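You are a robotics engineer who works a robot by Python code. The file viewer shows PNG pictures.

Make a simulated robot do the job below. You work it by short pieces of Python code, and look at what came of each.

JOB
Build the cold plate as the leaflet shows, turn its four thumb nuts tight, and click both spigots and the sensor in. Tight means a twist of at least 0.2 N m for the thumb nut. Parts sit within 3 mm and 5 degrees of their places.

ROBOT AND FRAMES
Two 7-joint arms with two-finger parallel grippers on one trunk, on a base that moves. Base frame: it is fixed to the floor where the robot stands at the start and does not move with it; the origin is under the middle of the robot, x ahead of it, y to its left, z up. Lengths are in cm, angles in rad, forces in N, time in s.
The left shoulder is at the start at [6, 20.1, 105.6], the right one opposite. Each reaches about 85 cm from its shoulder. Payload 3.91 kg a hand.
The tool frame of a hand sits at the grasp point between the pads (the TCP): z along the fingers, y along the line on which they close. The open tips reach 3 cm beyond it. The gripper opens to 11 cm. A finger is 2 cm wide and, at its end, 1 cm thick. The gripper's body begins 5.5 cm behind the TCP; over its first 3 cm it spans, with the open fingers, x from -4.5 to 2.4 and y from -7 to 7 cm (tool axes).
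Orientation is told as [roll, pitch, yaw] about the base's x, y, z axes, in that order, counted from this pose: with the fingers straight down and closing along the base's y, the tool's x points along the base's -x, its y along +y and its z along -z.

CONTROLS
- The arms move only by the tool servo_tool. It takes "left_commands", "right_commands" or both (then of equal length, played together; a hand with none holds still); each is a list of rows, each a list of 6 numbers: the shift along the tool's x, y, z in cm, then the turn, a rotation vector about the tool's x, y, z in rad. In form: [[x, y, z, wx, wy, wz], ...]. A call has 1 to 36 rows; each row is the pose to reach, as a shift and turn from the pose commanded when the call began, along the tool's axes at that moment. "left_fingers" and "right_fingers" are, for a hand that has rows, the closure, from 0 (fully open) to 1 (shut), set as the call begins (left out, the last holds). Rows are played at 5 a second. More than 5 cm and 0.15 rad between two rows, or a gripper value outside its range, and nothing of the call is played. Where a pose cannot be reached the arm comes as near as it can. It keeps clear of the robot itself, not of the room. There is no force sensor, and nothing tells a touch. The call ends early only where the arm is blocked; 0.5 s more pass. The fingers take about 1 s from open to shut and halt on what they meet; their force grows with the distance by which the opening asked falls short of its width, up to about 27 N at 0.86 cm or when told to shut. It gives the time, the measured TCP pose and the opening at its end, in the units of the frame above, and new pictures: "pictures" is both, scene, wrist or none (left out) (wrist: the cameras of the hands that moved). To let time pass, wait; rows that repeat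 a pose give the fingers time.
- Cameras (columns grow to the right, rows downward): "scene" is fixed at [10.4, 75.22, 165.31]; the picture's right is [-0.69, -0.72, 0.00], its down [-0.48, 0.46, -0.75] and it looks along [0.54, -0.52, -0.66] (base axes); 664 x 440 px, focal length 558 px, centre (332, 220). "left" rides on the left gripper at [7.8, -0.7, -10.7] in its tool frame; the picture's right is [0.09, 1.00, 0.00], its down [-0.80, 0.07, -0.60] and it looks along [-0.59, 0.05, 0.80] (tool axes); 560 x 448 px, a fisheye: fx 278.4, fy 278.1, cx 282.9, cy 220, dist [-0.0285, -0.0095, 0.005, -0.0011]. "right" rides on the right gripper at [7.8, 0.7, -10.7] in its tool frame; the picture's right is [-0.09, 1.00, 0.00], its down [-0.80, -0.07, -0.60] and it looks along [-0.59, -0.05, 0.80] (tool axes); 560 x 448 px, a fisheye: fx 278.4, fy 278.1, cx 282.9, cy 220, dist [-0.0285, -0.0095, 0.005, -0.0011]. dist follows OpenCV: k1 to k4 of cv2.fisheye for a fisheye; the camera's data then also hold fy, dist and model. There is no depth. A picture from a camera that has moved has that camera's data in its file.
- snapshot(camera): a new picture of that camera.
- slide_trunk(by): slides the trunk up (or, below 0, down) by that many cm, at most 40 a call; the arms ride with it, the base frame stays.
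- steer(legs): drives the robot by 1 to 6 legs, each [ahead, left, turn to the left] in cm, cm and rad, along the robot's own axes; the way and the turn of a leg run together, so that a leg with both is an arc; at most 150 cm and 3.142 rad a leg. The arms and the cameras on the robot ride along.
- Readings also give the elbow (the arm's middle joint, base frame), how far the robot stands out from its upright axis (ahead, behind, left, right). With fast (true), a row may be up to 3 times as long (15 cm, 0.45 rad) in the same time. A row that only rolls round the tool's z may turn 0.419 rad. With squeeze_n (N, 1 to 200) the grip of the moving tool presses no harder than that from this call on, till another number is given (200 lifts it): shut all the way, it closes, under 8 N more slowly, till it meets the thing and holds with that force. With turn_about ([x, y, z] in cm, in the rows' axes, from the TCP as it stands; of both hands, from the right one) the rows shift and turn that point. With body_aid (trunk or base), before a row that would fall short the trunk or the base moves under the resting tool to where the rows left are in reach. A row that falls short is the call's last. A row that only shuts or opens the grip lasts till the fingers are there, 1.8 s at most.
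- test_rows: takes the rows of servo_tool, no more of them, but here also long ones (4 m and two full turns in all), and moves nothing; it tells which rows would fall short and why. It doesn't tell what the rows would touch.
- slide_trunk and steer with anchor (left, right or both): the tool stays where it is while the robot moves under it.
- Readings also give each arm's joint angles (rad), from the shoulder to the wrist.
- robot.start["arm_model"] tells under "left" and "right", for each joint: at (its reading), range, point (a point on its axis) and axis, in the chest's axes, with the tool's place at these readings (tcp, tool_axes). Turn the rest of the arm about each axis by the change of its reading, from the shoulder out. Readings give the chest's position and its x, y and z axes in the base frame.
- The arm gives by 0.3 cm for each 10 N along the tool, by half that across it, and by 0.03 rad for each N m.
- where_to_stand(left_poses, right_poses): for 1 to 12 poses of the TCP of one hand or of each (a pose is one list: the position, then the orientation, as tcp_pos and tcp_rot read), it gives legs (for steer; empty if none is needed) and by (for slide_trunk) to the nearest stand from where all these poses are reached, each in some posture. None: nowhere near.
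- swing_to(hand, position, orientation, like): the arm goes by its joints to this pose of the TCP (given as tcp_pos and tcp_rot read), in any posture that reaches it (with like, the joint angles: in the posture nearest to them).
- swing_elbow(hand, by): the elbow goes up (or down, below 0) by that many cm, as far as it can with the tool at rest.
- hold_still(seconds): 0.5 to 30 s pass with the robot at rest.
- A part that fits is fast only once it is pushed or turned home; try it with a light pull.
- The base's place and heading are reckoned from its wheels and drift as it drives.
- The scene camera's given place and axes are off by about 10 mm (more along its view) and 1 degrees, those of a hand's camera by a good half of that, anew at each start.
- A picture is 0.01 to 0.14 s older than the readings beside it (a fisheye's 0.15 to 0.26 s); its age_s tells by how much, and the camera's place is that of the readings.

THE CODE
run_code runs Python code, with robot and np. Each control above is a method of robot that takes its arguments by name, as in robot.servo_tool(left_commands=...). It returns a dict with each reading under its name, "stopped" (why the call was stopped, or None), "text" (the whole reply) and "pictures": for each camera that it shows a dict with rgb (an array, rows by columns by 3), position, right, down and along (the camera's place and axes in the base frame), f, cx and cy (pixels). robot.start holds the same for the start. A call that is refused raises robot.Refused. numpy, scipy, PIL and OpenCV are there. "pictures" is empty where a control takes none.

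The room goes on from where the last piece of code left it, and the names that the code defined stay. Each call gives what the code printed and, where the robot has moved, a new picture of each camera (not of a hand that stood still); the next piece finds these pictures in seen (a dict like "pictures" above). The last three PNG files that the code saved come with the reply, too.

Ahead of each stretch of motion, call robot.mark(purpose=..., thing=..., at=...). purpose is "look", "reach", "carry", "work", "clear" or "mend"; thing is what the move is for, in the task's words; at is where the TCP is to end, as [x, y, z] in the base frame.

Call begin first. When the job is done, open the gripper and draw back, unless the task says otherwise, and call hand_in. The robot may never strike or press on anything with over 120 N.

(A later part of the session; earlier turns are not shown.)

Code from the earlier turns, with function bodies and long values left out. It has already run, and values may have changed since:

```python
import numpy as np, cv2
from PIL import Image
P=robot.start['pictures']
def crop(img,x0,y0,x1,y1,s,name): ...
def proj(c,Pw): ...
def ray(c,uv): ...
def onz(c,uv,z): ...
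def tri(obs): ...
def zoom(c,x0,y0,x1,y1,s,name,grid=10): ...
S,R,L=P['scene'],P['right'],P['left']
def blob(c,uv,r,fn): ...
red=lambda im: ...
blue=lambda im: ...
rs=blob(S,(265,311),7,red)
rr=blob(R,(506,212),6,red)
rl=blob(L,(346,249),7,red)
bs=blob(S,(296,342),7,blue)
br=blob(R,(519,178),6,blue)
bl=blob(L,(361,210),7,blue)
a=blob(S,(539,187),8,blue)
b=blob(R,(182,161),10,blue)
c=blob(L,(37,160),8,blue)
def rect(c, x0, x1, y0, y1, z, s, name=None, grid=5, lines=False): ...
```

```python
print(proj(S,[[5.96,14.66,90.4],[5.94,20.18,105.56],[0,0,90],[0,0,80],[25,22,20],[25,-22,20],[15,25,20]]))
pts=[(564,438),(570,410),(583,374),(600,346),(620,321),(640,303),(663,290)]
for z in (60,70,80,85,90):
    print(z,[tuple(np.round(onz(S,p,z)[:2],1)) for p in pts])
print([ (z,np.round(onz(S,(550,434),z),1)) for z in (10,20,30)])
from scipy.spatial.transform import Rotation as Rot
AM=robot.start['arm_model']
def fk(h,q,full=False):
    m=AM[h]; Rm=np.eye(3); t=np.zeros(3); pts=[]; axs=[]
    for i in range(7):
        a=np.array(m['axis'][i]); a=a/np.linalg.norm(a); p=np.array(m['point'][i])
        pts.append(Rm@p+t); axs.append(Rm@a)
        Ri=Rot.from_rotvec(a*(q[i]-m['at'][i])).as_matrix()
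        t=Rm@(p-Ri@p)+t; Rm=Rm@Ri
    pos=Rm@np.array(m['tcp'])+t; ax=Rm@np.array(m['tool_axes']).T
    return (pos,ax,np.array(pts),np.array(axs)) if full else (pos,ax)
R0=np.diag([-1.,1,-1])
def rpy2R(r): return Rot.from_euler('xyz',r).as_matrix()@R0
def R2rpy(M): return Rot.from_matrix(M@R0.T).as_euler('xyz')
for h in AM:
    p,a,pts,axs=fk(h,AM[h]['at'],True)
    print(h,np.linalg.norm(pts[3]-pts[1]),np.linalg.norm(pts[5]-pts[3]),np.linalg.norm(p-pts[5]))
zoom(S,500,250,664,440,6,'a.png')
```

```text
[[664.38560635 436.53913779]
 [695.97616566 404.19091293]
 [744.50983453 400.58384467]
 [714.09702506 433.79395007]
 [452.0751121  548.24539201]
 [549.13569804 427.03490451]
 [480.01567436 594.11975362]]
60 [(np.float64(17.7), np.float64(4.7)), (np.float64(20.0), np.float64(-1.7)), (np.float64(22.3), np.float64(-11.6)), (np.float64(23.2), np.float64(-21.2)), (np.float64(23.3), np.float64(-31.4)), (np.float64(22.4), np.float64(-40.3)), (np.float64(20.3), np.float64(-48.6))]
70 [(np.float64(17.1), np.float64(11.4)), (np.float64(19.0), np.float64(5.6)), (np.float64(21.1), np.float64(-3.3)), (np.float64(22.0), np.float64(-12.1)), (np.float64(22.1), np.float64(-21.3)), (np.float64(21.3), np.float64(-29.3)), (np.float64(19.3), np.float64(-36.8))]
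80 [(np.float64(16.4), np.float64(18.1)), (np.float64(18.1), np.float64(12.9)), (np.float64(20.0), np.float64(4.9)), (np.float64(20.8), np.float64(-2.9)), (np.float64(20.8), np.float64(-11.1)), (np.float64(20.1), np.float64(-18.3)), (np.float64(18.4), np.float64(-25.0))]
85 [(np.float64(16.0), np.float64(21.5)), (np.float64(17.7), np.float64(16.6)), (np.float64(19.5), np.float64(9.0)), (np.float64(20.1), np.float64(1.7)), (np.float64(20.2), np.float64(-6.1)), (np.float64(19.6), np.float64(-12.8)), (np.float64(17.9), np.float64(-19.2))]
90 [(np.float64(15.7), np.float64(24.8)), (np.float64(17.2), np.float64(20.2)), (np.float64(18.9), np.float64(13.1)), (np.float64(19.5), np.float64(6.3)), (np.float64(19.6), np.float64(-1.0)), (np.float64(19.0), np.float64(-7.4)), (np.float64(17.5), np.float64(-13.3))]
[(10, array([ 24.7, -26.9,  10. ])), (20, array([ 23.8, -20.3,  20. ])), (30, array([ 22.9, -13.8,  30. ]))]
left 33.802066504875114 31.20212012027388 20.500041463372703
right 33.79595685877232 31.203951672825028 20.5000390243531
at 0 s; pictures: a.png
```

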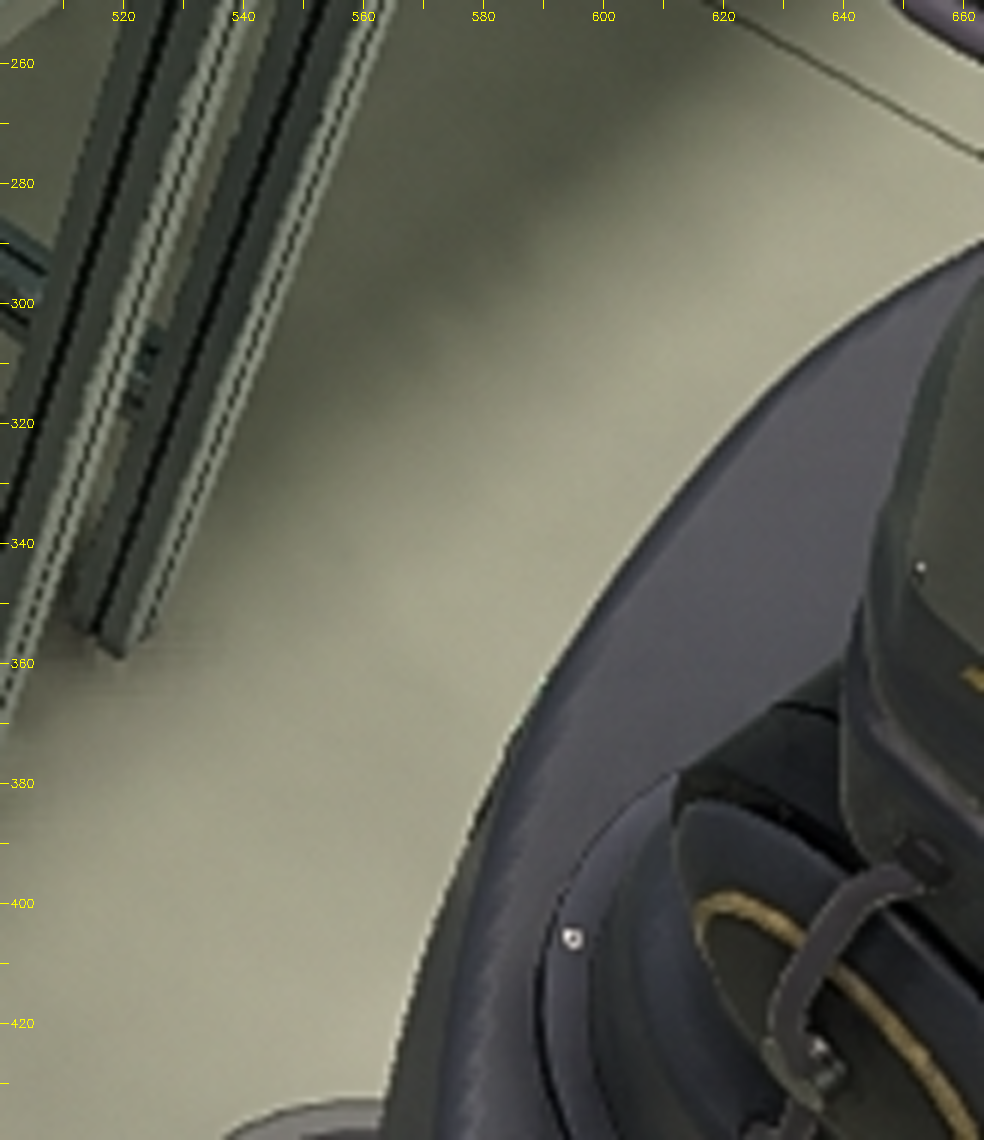

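```python
def row_from(p0,Rm0,p1,Rm1):
    return list(Rm0.T@(np.array(p1)-p0))+list(Rot.from_matrix(Rm0.T@Rm1).as_rotvec())
p0=np.array(robot.start['right_tcp_pos']); Rm0=rpy2R(robot.start['right_tcp_rot'])
for d in (55,58,60,62,63,64,65):
    r=robot.test_rows(right_commands=[row_from(p0,Rm0,[6+d,-20,95],R0),row_from(p0,Rm0,[6+d,-20,84.5],R0)])
    print(d,r['text'])
for d,t in ((70,0.4),(76,0.65),(78,0.8)):
    Rm=rpy2R([0,-t,0]); print(Rm[:,2])
    r=robot.test_rows(right_commands=[row_from(p0,Rm0,[6+d-5,-20,95],Rm),row_from(p0,Rm0,[6+d,-20,84.5],Rm)])
    print(d,r['text'])
```

```text
55 every row is in reach
58 every row is in reach
60 every row is in reach
62 every row is in reach
63 every row is in reach
64 every row is in reach
65 right hand would fall short: row 1 (row 1: joint 4 at its end (1 is at the shoulder); short by 0.8 cm and 0.0 rad; another posture of the arm reaches the last pose; with body_aid the robot looks for a place from which the rows are in reach)
[ 0.38941834  0.         -0.92106099]
70 every row is in reach
[ 0.60518641  0.         -0.7960838 ]
76 every row is in reach
[ 0.71735609  0.         -0.69670671]
78 every row is in reach
at 0 s; pictures: scene
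```

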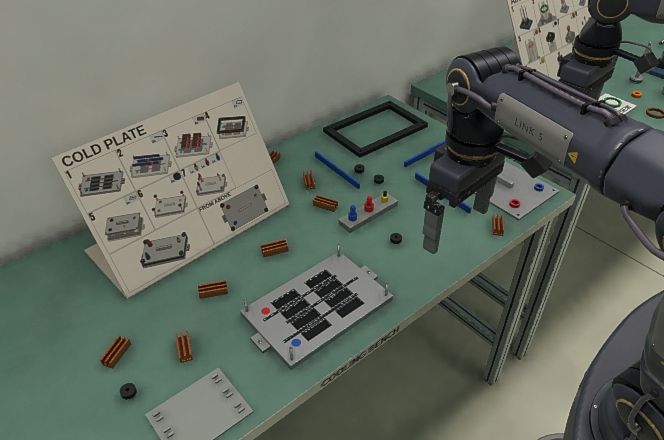

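```python
import pickle
LOG=[]   # every picture with readings
def keep(tag,r):
    e={'tag':tag,'pics':r['pictures'],'r':{k:v for k,v in r.items() if k not in('pictures','text','arm_model')}}
    LOG.append(e); return len(LOG)-1
keep('start',robot.start)
ss=[robot.snapshot(camera='scene') for _ in range(8)]
print(ss[0].keys())
Savg=np.mean([s['pictures']['scene']['rgb'].astype(float) for s in ss],0)
S0=dict(S); S0['rgb']=np.clip(Savg+0.5,0,255).astype(np.uint8)
print(np.std([s['pictures']['scene']['rgb'].astype(float) for s in ss],0).mean())
robot.mark(purpose='reach',thing='the parts on the bench (stand for the baffles)',at=[65.3,-7.6,115])
r=robot.steer(legs=[[24,9,0]])
print(r['text'])
for c in ('left','right'):
    r['pictures'][c]=robot.snapshot(camera=c)['pictures'][c]
keep('stand',r)
for k,v in r['pictures'].items(): print(k,{a:b for a,b in v.items() if a in('position','right','down','along')})
```

```text
dict_keys(['stopped', 'text', 'taken', 'pictures'])
0.6908768200599056
clock: 2.2
left_tcp_pos: [63.27, 30.21, 115.16]
left_tcp_rot: [0.0, 0.002, 0.005]
left_finger_gap: 10.98
left_joint angles: [-0.274, 0.11, 0.005, 1.621, -0.337, 1.515, 0.316]
left_elbow: [33.46, 39.69, 137.66]
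right_tcp_pos: [65.53, -7.4, 114.99]
right_tcp_rot: [0.0, 0.003, 0.002]
right_finger_gap: 11.01
right_joint angles: [-0.206, 0.216, 0.197, 1.552, -0.363, 1.524, 0.447]
right_elbow: [37.29, -21.03, 137.06]
trunk travel left (down, up): [-50.0, 9.0]
robot x, y, heading: [24.15, 8.83, 0.004]
stands out: [46.5, 28.7, 37.8, 37.4]
chest position: [24.15, 9.01, 105.47]
chest axes: [[1.0, 0.0044, -0.0017], [-0.0044, 1.0, -0.0001], [0.0017, 0.0002, 1.0]]
scene {'position': array([ 10.4 ,  75.22, 165.31]), 'right': array([-0.6915, -0.7223,  0.    ]), 'down': array([-0.4785,  0.4581, -0.7491]), 'along': array([ 0.5411, -0.518 , -0.6624])}
left {'position': array([ 55.64,  29.47, 125.93]), 'right': array([-9.200e-02,  9.957e-01,  6.000e-04]), 'down': array([0.8029, 0.0739, 0.5915]), 'along': array([ 0.5889,  0.0549, -0.8063])}
right {'position': array([ 57.92,  -6.68, 125.8 ]), 'right': array([ 8.460e-02,  9.964e-01, -8.000e-04]), 'down': array([ 0.8031, -0.0678,  0.592 ]), 'along': array([ 0.5898, -0.0507, -0.806 ])}
at 2 s; pictures: scene, right, left
```

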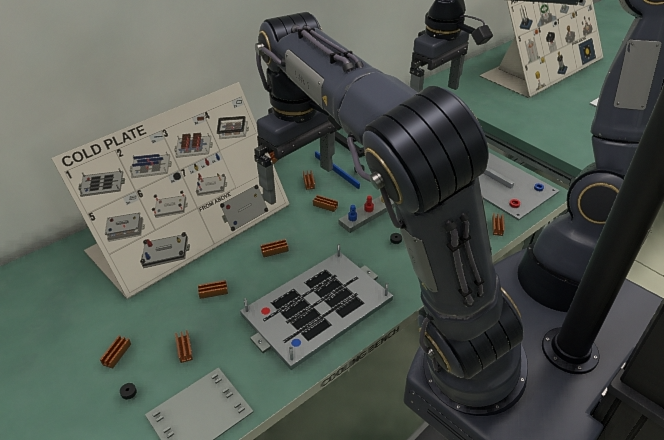

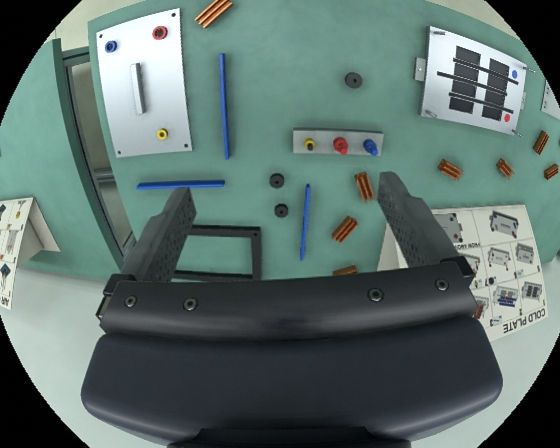

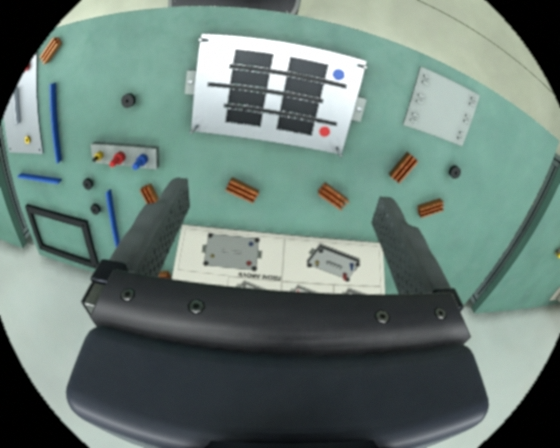

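```python
P1=LOG[1]['pics']
zoom(P1['right'],80,0,400,290,4,'a.png')
zoom(P1['right'],390,10,560,220,6,'b.png')
zoom(P1['left'],170,20,490,230,4,'c.png')
```

```text
at 2 s; pictures: a.png, b.png, c.png
```

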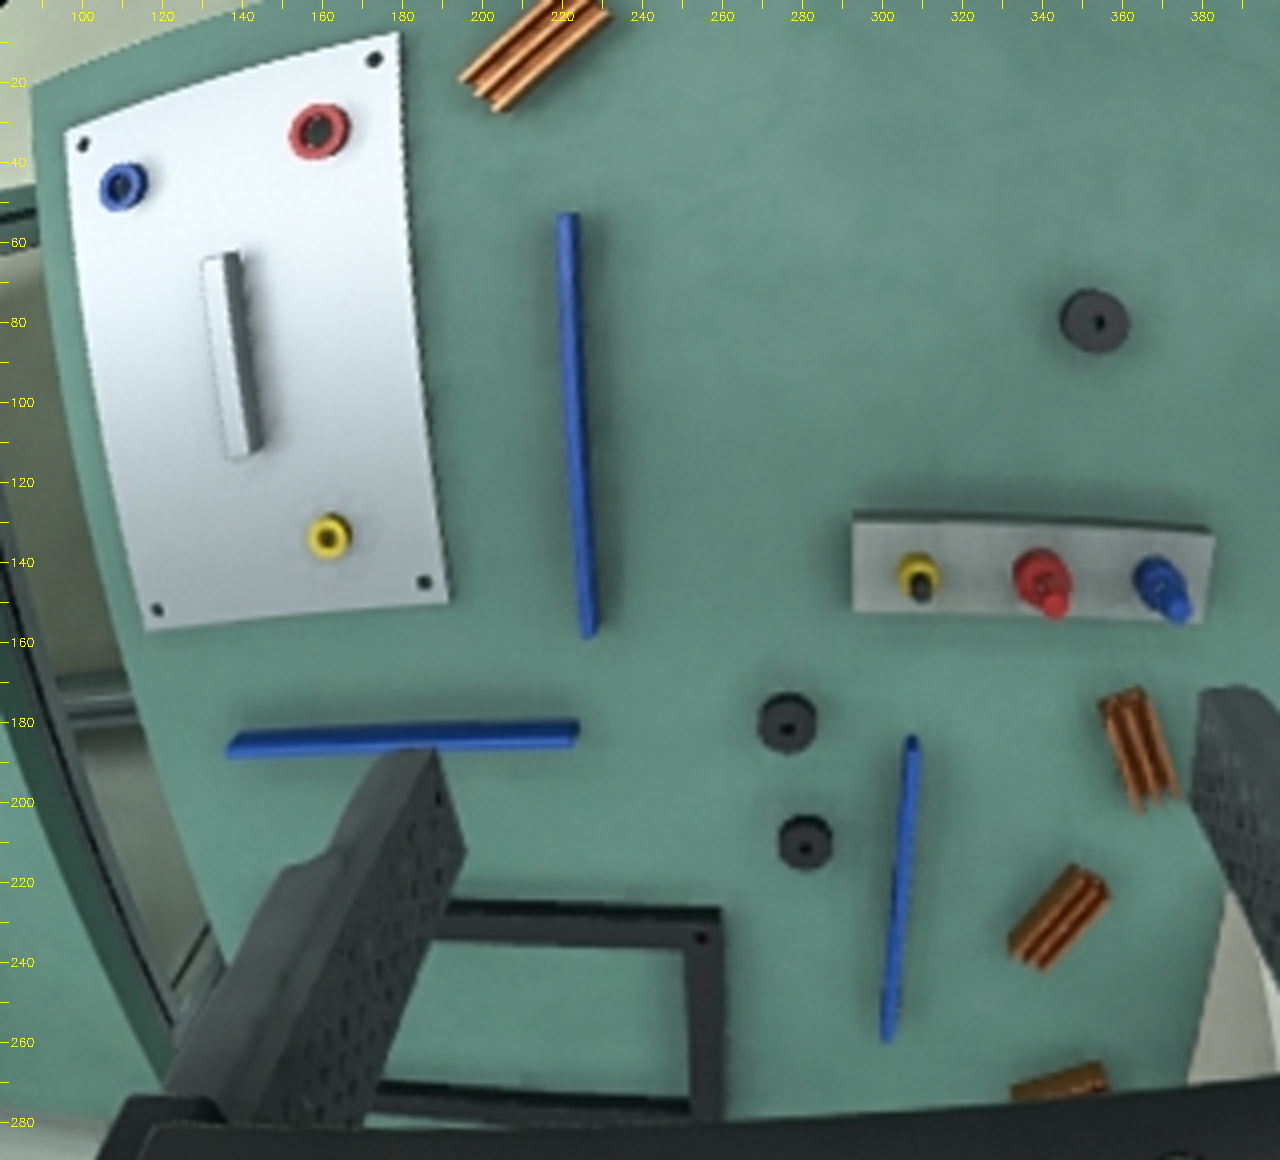

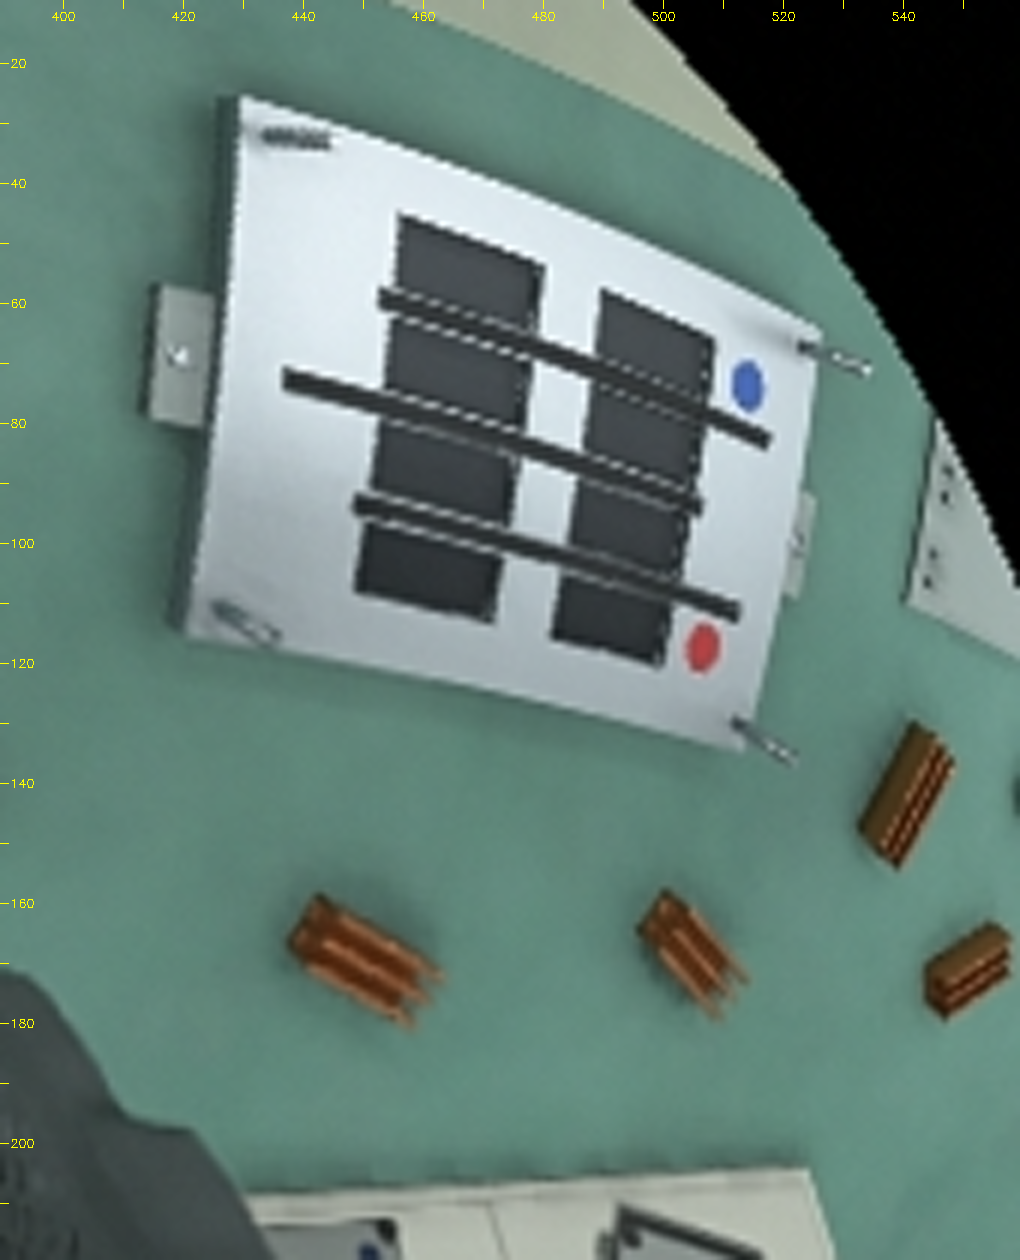

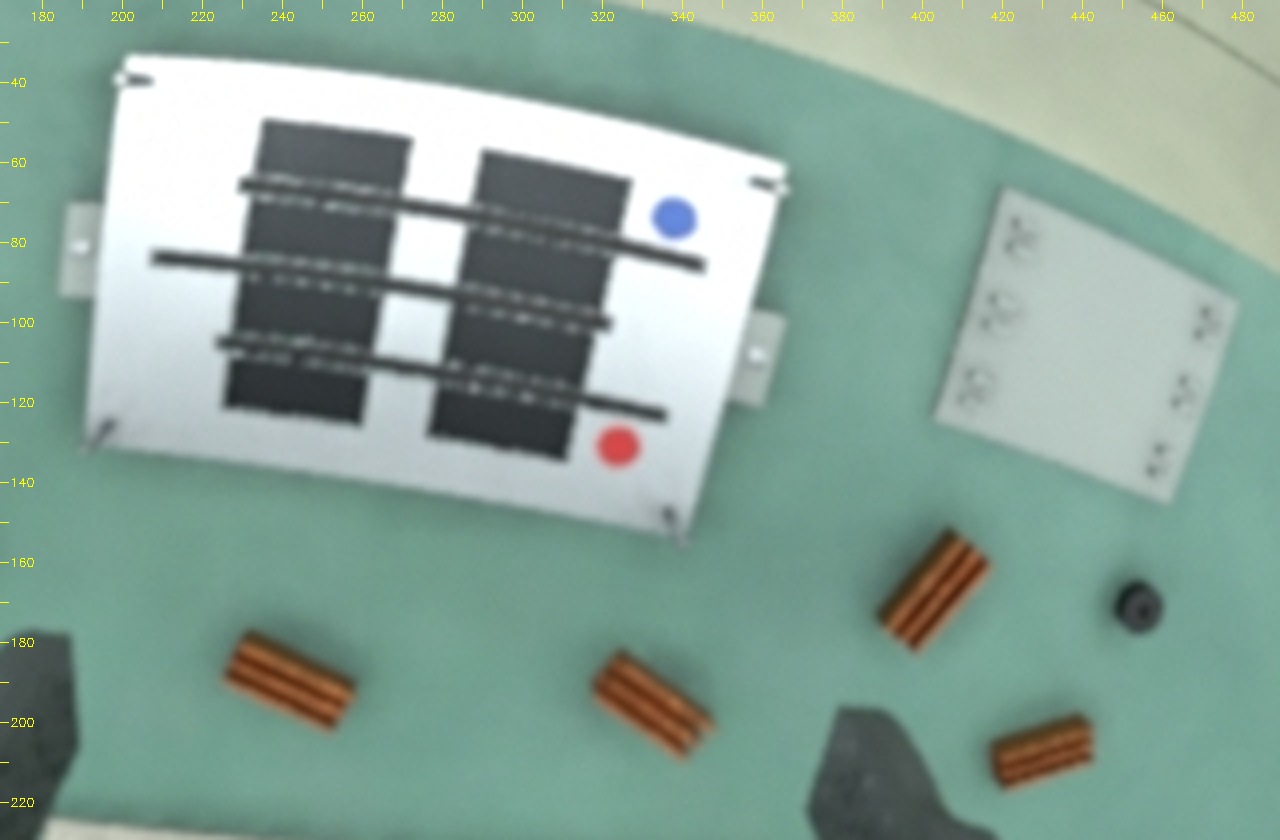

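```python
lib=r'''
import numpy as np, cv2
from PIL import Image
from scipy.spatial.transform import Rotation as Rot
from scipy.optimize import least_squares
from scipy.ndimage import map_coordinates, gaussian_filter1d
def rv(v): return cv2.Rodrigues(np.array(v,float))[0]
def Rz(a): c,s=np.cos(a),np.sin(a); return np.array([[c,-s,0],[s,c,0],[0,0,1.]])
def camR(c):
    M=np.stack([c['right'],c['down'],c['along']],1); u,_,vt=np.linalg.svd(M); return u@vt
def mkcam(c,p,M):
    d=dict(c); d['position']=np.array(p,float); d['right'],d['down'],d['along']=M[:,0],M[:,1],M[:,2]; return d
def corr(c,m,n=None,b=None):
    """m: mount correction in camera axes (t,r); n: per picture correction in base axes; b: stand offset x,y,yaw"""
    M=c['_M'] if '_M' in c else camR(c)
    p=c['position']+M@m[:3]; M=M@rv(m[3:])
    if n is not None: p=p+n[:3]; M=rv(n[3:])@M
    if b is not None: Q=Rz(b[2]); p=Q@p+np.array([b[0],b[1],0]); M=Q@M
    d=mkcam(c,p,M); d.pop('_M',None); return d
'''
open('lib1.py','w').write(lib); exec(lib)
dark=lambda im: im.mean(2).max()-im.mean(2)
R1,L1=P1['right'],P1['left']
cams={'S':S0,'R0':R,'L0':L,'R1':R1,'L1':L1}
obs={
 'red':{'S':rs,'R0':rr,'L0':rl,'R1':blob(R1,(507,117),6,red),'L1':blob(L1,(324,131),8,red)},
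 'blue':{'S':bs,'R0':br,'L0':bl,'R1':blob(R1,(514,74),6,blue),'L1':blob(L1,(338,74),8,blue)},
 'lh1':{'S':blob(S0,(518,214),3,dark),'R0':blob(R,(248,142),4,dark),'R1':blob(R1,(173,14),4,dark)},
 'lh2':{'S':blob(S0,(553,189),2,dark),'R0':blob(R,(169,147),3,dark),'R1':blob(R1,(100,36),3,dark)},
 'lh3':{'R0':blob(R,(256,246),3,dark),'R1':blob(R1,(186,145),4,dark)},
 'lh4':{'R0':blob(R,(191,246),2,dark),'R1':blob(R1,(119,152),3,dark)},
 'pc1':{'S':(392.6,294.6),'R0':(459.5,156.3),'L0':(249.5,175.5),'R1':(429.7,25.3),'L1':(201,33)},
 'pc2':{'S':(338.8,251.5),'R0':(441,224),'L0':(241,247),'R1':(420.8,116.5),'L1':(190.5,130.5)},
 'pc3':{'S':(239.6,310.8),'R0':(511,222),'L0':(356,262),'R1':(513.5,135),'L1':(341,154)},
 'pc4':{'S':(291,365),'R0':(531,167.5),'R1':(526.5,64.5),'L1':(366,60.5)},
 'rk1':{'S':(218.3,367.3),'R0':(536.5,197),'R1':(541,110.5),'L1':(403,124.5)},
 'rk2':{'S':(252.8,410.4),'R0':(549.5,162),'L0':(427,195),'L1':(420.5,66)},
 'rk3':{'S':(144.7,414),'L0':(452,244.5),'L1':(462,145.5)},
 'ho1':{'S':(397.6,200.3),'R0':(344.3,240),'R1':(293,129.8)},
 'ho2':{'S':(349.5,228.3),'L0':(210,254.5),'R1':(383.3,133)},
 'ho3':{'S':(338.3,219.5),'L0':(210,267.5),'R1':(380,155)},
 'lf1':{'S':(127,298),'R0':(512.5,263.5),'R1':(524.5,204.5)},
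}
names=list(obs)
X0=np.array([tri([(cams[k],np.array(v)) for k,v in obs[n].items()])[0] for n in names])
def getc(x):
    return {'S':corr(S0,x[0:6]),'R0':corr(R,x[6:12],x[21:27],x[18:21]),'R1':corr(R1,x[6:12],x[27:33]),'L0':corr(L,x[12:18],x[33:39],x[18:21]),'L1':corr(L1,x[12:18],x[39:45])}
sig=np.array([1,1,1.5,.02,.02,.02]+[.4,.4,.6,.01,.01,.01]*2+[.3,.3,.005]+[.05,.05,.05,.001,.001,.001]*4)
def res(x):
    C=getc(x); X=x[45:].reshape(-1,3); o=[x[:45]/sig]
    for i,n in enumerate(names):
        for k,v in obs[n].items(): o.append((proj(C[k],X[i])[0]-v)/(0.2 if n in('red','blue') or n[:2]=='lh' else 0.5))
    return np.concatenate(o)
sol=least_squares(res,np.r_[np.zeros(45),X0.ravel()],loss='soft_l1')
x=sol.x; np.set_printoptions(precision=3,suppress=True,linewidth=160)
print(x[:18].reshape(3,6),x[18:21]); C=getc(x); X=x[45:].reshape(-1,3)
for i,n in enumerate(names): print(n,X[i],{k:np.round(proj(C[k],X[i])[0]-v,1).tolist() for k,v in obs[n].items()})
xb=x.copy(); PT=dict(zip(names,X))
```

```text
[[-0.153 -0.282 -1.742  0.003  0.009  0.011]
 [-0.065 -0.027 -0.054 -0.003 -0.001  0.002]
 [ 0.017 -0.014  0.24   0.018  0.002 -0.013]] [0.178 0.071 0.002]
red [67.861 37.05  83.119] {'S': [0.0, 0.1], 'R0': [0.0, -0.0], 'L0': [-0.0, -0.1], 'R1': [0.1, 0.1], 'L1': [-0.0, 0.0]}
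blue [58.274 37.799 83.119] {'S': [-0.0, -0.0], 'R0': [-0.1, 0.1], 'L0': [-0.0, 0.0], 'R1': [-0.0, -0.0], 'L1': [0.1, -0.1]}
lh1 [ 49.408 -22.842  82.34 ] {'S': [0.0, -0.3], 'R0': [-0.0, -0.3], 'R1': [0.1, 0.1]}
lh2 [ 48.22  -36.983  82.569] {'S': [-0.0, 0.2], 'R0': [-0.1, 0.2], 'R1': [0.0, -0.1]}
lh3 [ 72.349 -24.764  82.47 ] {'R0': [0.0, -0.0], 'R1': [-0.0, 0.0]}
lh4 [ 71.176 -38.966  82.497] {'R0': [0.1, -0.1], 'R1': [-0.1, 0.1]}
pc1 [53.265 16.75  83.208] {'S': [0.1, 0.3], 'R0': [0.3, 0.3], 'L0': [0.3, -0.0], 'R1': [-0.3, 0.0], 'L1': [-0.3, -0.0]}
pc2 [69.457 15.553 83.298] {'S': [-0.1, -1.0], 'R0': [-1.8, 0.2], 'L0': [0.1, -0.2], 'R1': [0.2, -0.5], 'L1': [0.2, 0.0]}
pc3 [71.431 40.508 83.034] {'S': [-0.1, -0.3], 'R0': [-1.4, 0.1], 'L0': [0.7, -0.5], 'R1': [0.3, -0.1], 'L1': [-0.2, -0.0]}
pc4 [55.225 41.671 83.182] {'S': [-0.2, 0.1], 'R0': [0.3, 0.3], 'R1': [-0.1, -0.4], 'L1': [-0.2, 0.0]}
rk1 [64.563 50.632 82.028] {'S': [-0.2, -0.1], 'R0': [0.1, -0.1], 'R1': [-0.1, -0.3], 'L1': [-0.1, 0.0]}
rk2 [53.634 51.472 82.059] {'S': [0.2, 0.0], 'R0': [0.1, -0.4], 'L0': [0.2, 0.2], 'L1': [-0.1, 0.3]}
rk3 [65.569 64.574 82.129] {'S': [0.2, 0.1], 'L0': [-0.1, -0.1], 'L1': [0.1, 0.4]}
ho1 [71.595 -6.308 83.245] {'S': [0.1, 0.2], 'R0': [-0.1, 0.2], 'R1': [0.1, 0.0]}
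ho2 [72.772  8.748 83.099] {'S': [0.2, 0.4], 'L0': [-0.1, 0.3], 'R1': [0.0, 0.1]}
ho3 [76.792  8.408 83.09 ] {'S': [-0.3, 0.1], 'L0': [-0.2, 0.2], 'R1': [-0.0, -0.2]}
lf1 [90.277 54.077 82.173] {'S': [-0.1, -0.0], 'R0': [0.3, 0.2], 'R1': [-0.3, -0.2]}
at 2 s; pictures: none, as the robot has not moved
```

```python
lib2=r'''
from math import comb
def bez(ctrl,t):
    n=len(ctrl)-1; return sum(comb(n,i)*(1-t)**(n-i)*t**i*np.array(c,float) for i,c in enumerate(ctrl))
def sstep(t,a=0.,b=1.):
    u=np.clip((t-a)/(b-a),0,1); return u*u*(3-2*u)
def yawR(yaw,tilt=0.):
    """fingers down, turned by yaw; tilt>0 leans the fingers away from the camera side (about the closing axis)"""
    return Rz(yaw)@rpy2R([0,-tilt,0])
def curve(p0,M0,ctrl,M1,step=3.5,rstep=0.125,ra=0.,rb=1.,n=None,rvec=None,ease=0.5):
    """poses along a Bezier from p0 by the control points; returns list of (p,M)"""
    C=[p0]+list(ctrl); T=np.linspace(0,1,400); Pp=np.array([bez(C,t) for t in T])
    w=Rot.from_matrix(M1@M0.T).as_rotvec() if rvec is None else np.array(rvec,float)
    s=np.r_[0,np.cumsum(np.linalg.norm(np.diff(Pp,axis=0),axis=1))]
    sn=s/s[-1] if s[-1]>1e-6 else T
    lin=np.clip((sn-ra)/(rb-ra),0,1); a=0.5*lin+0.5*sstep(sn,ra,rb)
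    cost=np.r_[0,np.cumsum(np.maximum(np.diff(s)/step,np.diff(a)*np.linalg.norm(w)/rstep))]
    tot=cost[-1]
    if n is None: n=max(1,int(np.ceil(tot*(1+0.2*ease))))
    u=np.arange(1,n+1)/n; u=(1-ease*0.6)*u+ease*0.6*sstep(u)
    out=[]
    for x in u:
        t=np.interp(x*tot,cost,T) if tot>0 else 1.
        out.append((bez(C,t),rv(w*np.interp(t,T,a))@M0))
    return out
def rows_of(h,poses):
    p0,M0=CMD[h]; return [[float(v) for v in row_from(p0,M0,p,M)] for p,M in poses]
def check(**k):
    r=robot.test_rows(**{h+'_commands':rows_of(h,v) for h,v in k.items()}); return r['text']
def go(tag,left=None,right=None,lf=None,rf=None,pics='both',verbose=True,**kw):
    a={}; n=max(len(left or []),len(right or []))
    for h,v,f in (('left',left,lf),('right',right,rf)):
        if v:
            v=v+[v[-1]]*(n-len(v)); a[h+'_commands']=rows_of(h,v)
            if f is not None: a[h+'_fingers']=float(np.clip(1-f/11.,0,1))
    r=robot.servo_tool(pictures=pics,**a,**kw)
    for h,v in (('left',left),('right',right)):
        if v: CMD[h]=(np.array(v[-1][0]),v[-1][1].copy())
    i=keep(tag,r); LOG[i]['cmd']={h:(CMD[h][0].copy(),CMD[h][1].copy()) for h in CMD}
    if r['stopped']: print('STOPPED',r['stopped'],r['text'])
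    if verbose:
        for h,v in (('left',left),('right',right)):
            if v:
                M=rpy2R(r[h+'_tcp_rot'])
                print(i,tag,h,'n',n,'tcp',np.array(r[h+'_tcp_pos']),'rot',np.array(r[h+'_tcp_rot']),'err',np.array(r[h+'_tcp_pos'])-CMD[h][0],Rot.from_matrix(M@CMD[h][1].T).as_rotvec(),'gap',r[h+'_finger_gap'],'q',r[h+'_joint angles'],'zc',r['chest position'][2])
    return i
'''
open('lib2.py','w').write(lib2); exec(lib2)
r=LOG[1]['r']
CMD={'left':(np.array([63.25,30.2,115.16]),rpy2R([0,0.002,0.004])),'right':(np.array([65.52,-7.42,115.0]),rpy2R([0,0.002,0.003]))}
rect(C['R1'],45,110,-45,20,83.3,18,'a.png')
rect(C['S'],45,110,-45,20,83.3,18,'b.png')
rect(C['L1'],45,95,0,72,83.3,18,'c.png');
```

```text
at 2 s; pictures: a.png, b.png, c.png
```

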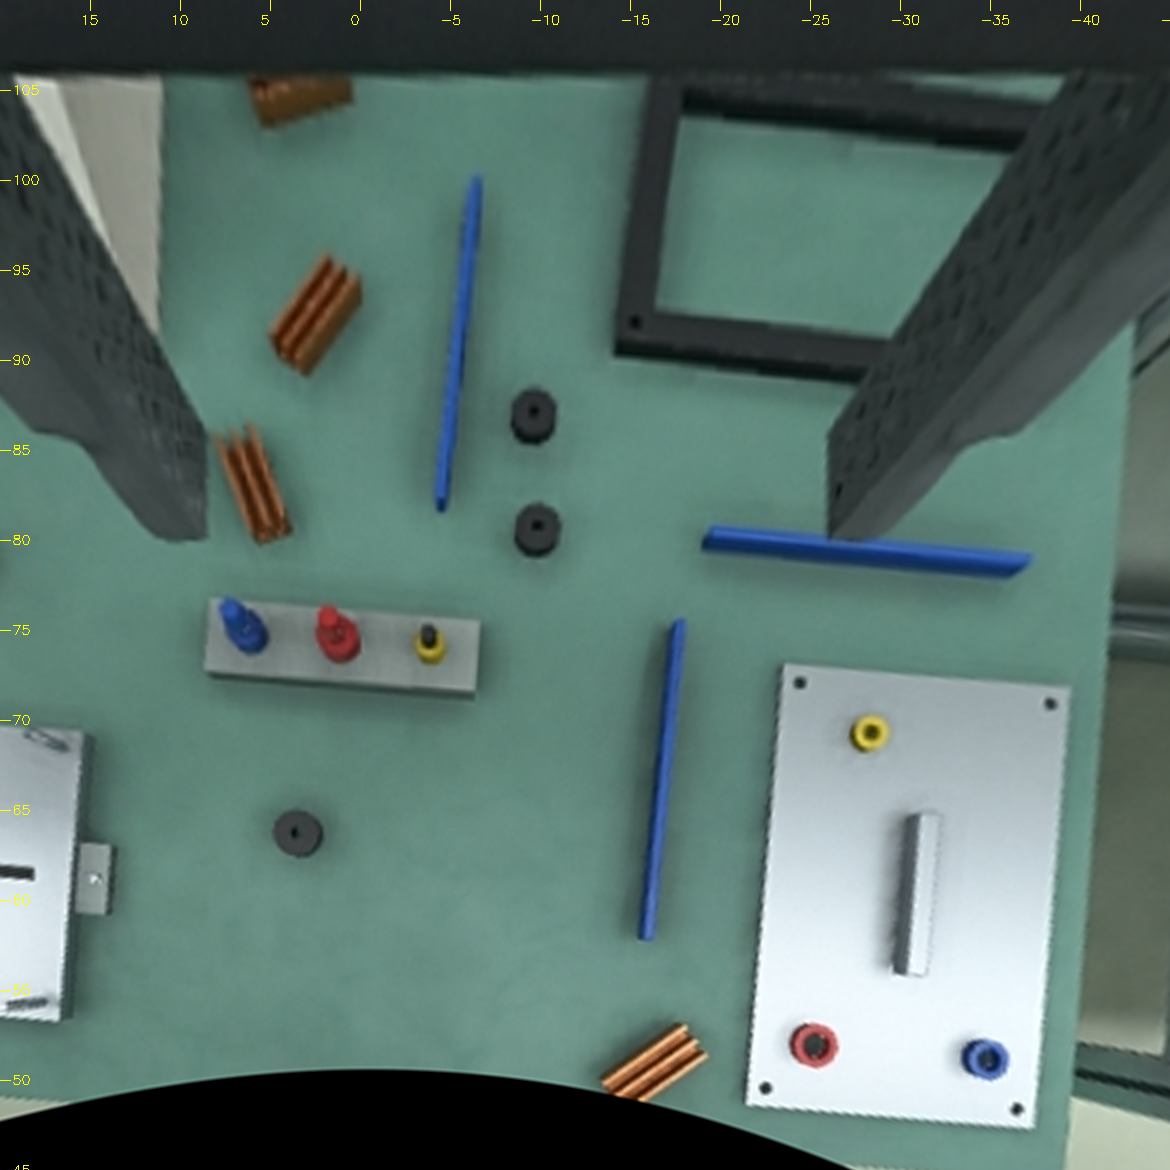

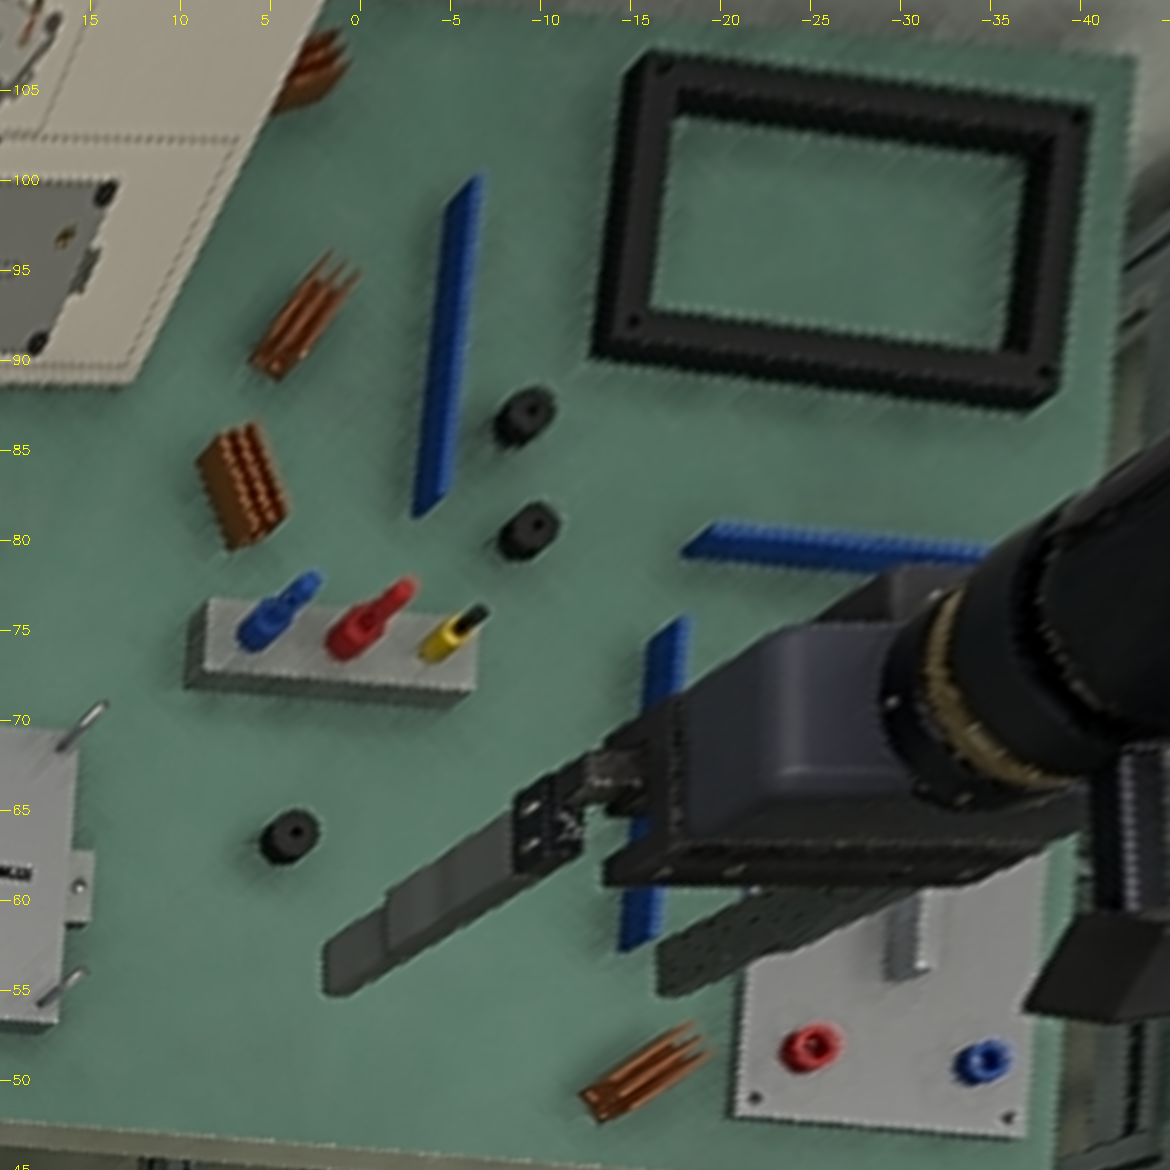

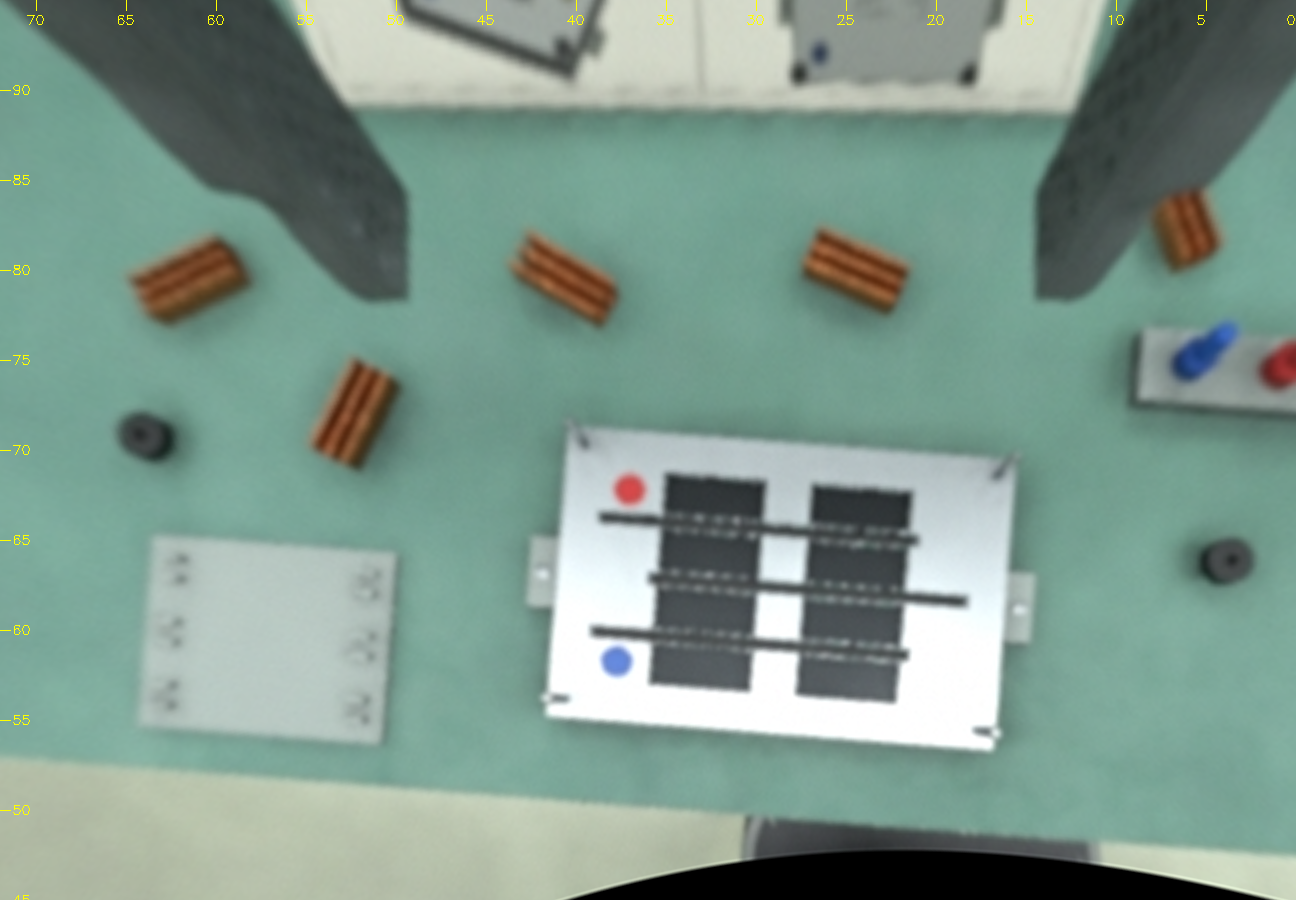

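```python
D=np.pi/180; YB=-4.5*D
pr=curve(*CMD['right'],[[70,-15,108],[74,-21,101]],yawR(50*D))
pl=curve(*CMD['left'],[[64,45,115],[68,55,107]],yawR(25*D))
n=max(len(pr),len(pl))
pr=curve(*CMD['right'],[[70,-15,108],[74,-21,101]],yawR(50*D),n=n)
pl=curve(*CMD['left'],[[64,45,115],[68,55,107]],yawR(25*D),n=n)
print(check(left=pl,right=pr))
robot.mark(purpose='reach',thing='first baffle (left hand makes room, toward the fin blocks)',at=[79.75,-28.4,85.2])
i=go('toB2a',left=pl,right=pr,lf=7.5,rf=3.0)
```

```text
every row is in reach
2 toB2a left n 9 tcp [ 67.59  54.85 107.12] rot [0.    0.    0.438] err [-0.41 -0.15  0.12] [ 0.    -0.     0.002] gap 7.51 q [0.185, 0.309, -0.304, 1.36, -0.225, 1.326, 0.002] zc 105.47
2 toB2a right n 9 tcp [ 73.94 -21.07 100.92] rot [ 0.003 -0.001  0.871] err [-0.06 -0.07 -0.08] [ 0.003  0.002 -0.002] gap 3.02 q [0.204, 0.463, 0.154, 1.503, -0.449, 1.196, -0.763] zc 105.47
at 5 s; pictures: scene, right, left
```

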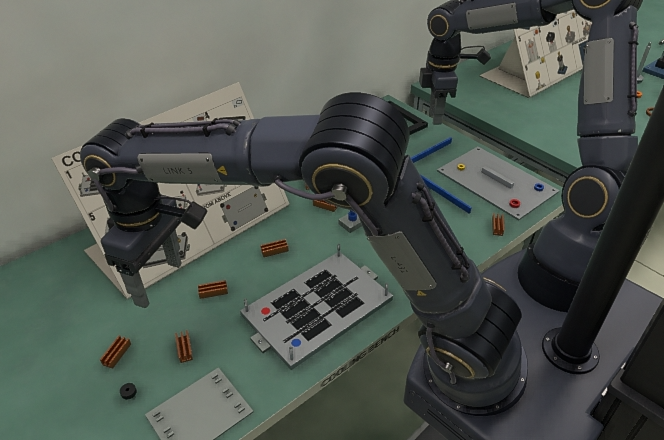

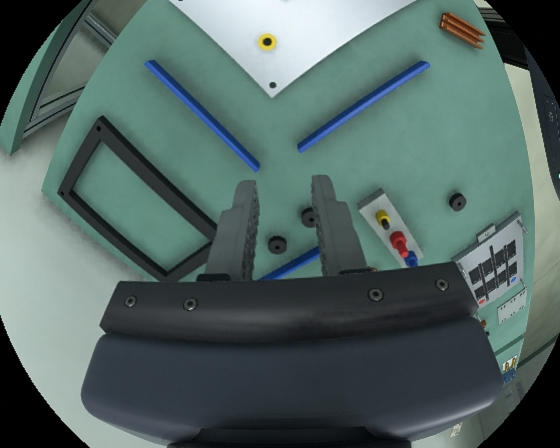

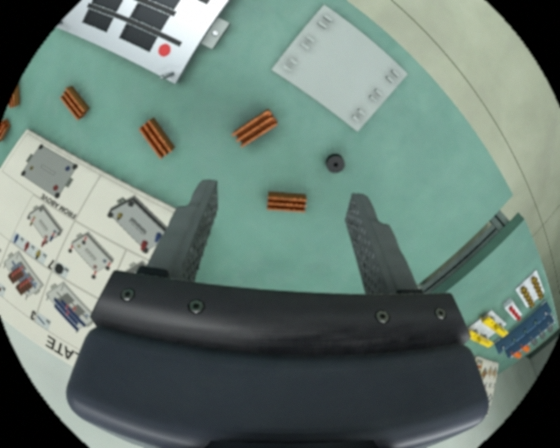

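```python
pr=curve(*CMD['right'],[[79.75,-28.4,96],[79.75,-28.4,90]],yawR(YB+90*D))
print(check(right=pr))
i=go('toB2b',right=pr)
for k in (2,3):
    c=LOG[k]['pics']['right']; r=LOG[k]['r']; M=rpy2R(r['right_tcp_rot'])
    print(M.T@(c['position']-r['right_tcp_pos']),(M.T@camR(c)).T)
zoom(LOG[i]['pics']['right'],150,0,420,290,4,'a.png')
```

```text
every row is in reach
3 toB2b right n 6 tcp [ 79.93 -28.36  90.27] rot [0.001 0.004 1.495] err [0.18 0.04 0.27] [-0.004  0.001  0.003] gap 3.02 q [0.407, 0.778, 0.215, 1.248, -0.559, 1.098, -1.499] zc 105.47
[  7.639   0.781 -10.785] [[-0.088  0.996  0.   ]
 [-0.802 -0.07  -0.593]
 [-0.591 -0.052  0.805]]
[  7.617   0.579 -10.599] [[-0.085  0.996  0.001]
 [-0.8   -0.068 -0.596]
 [-0.594 -0.052  0.803]]
at 7 s; pictures: scene, right, a.png
```

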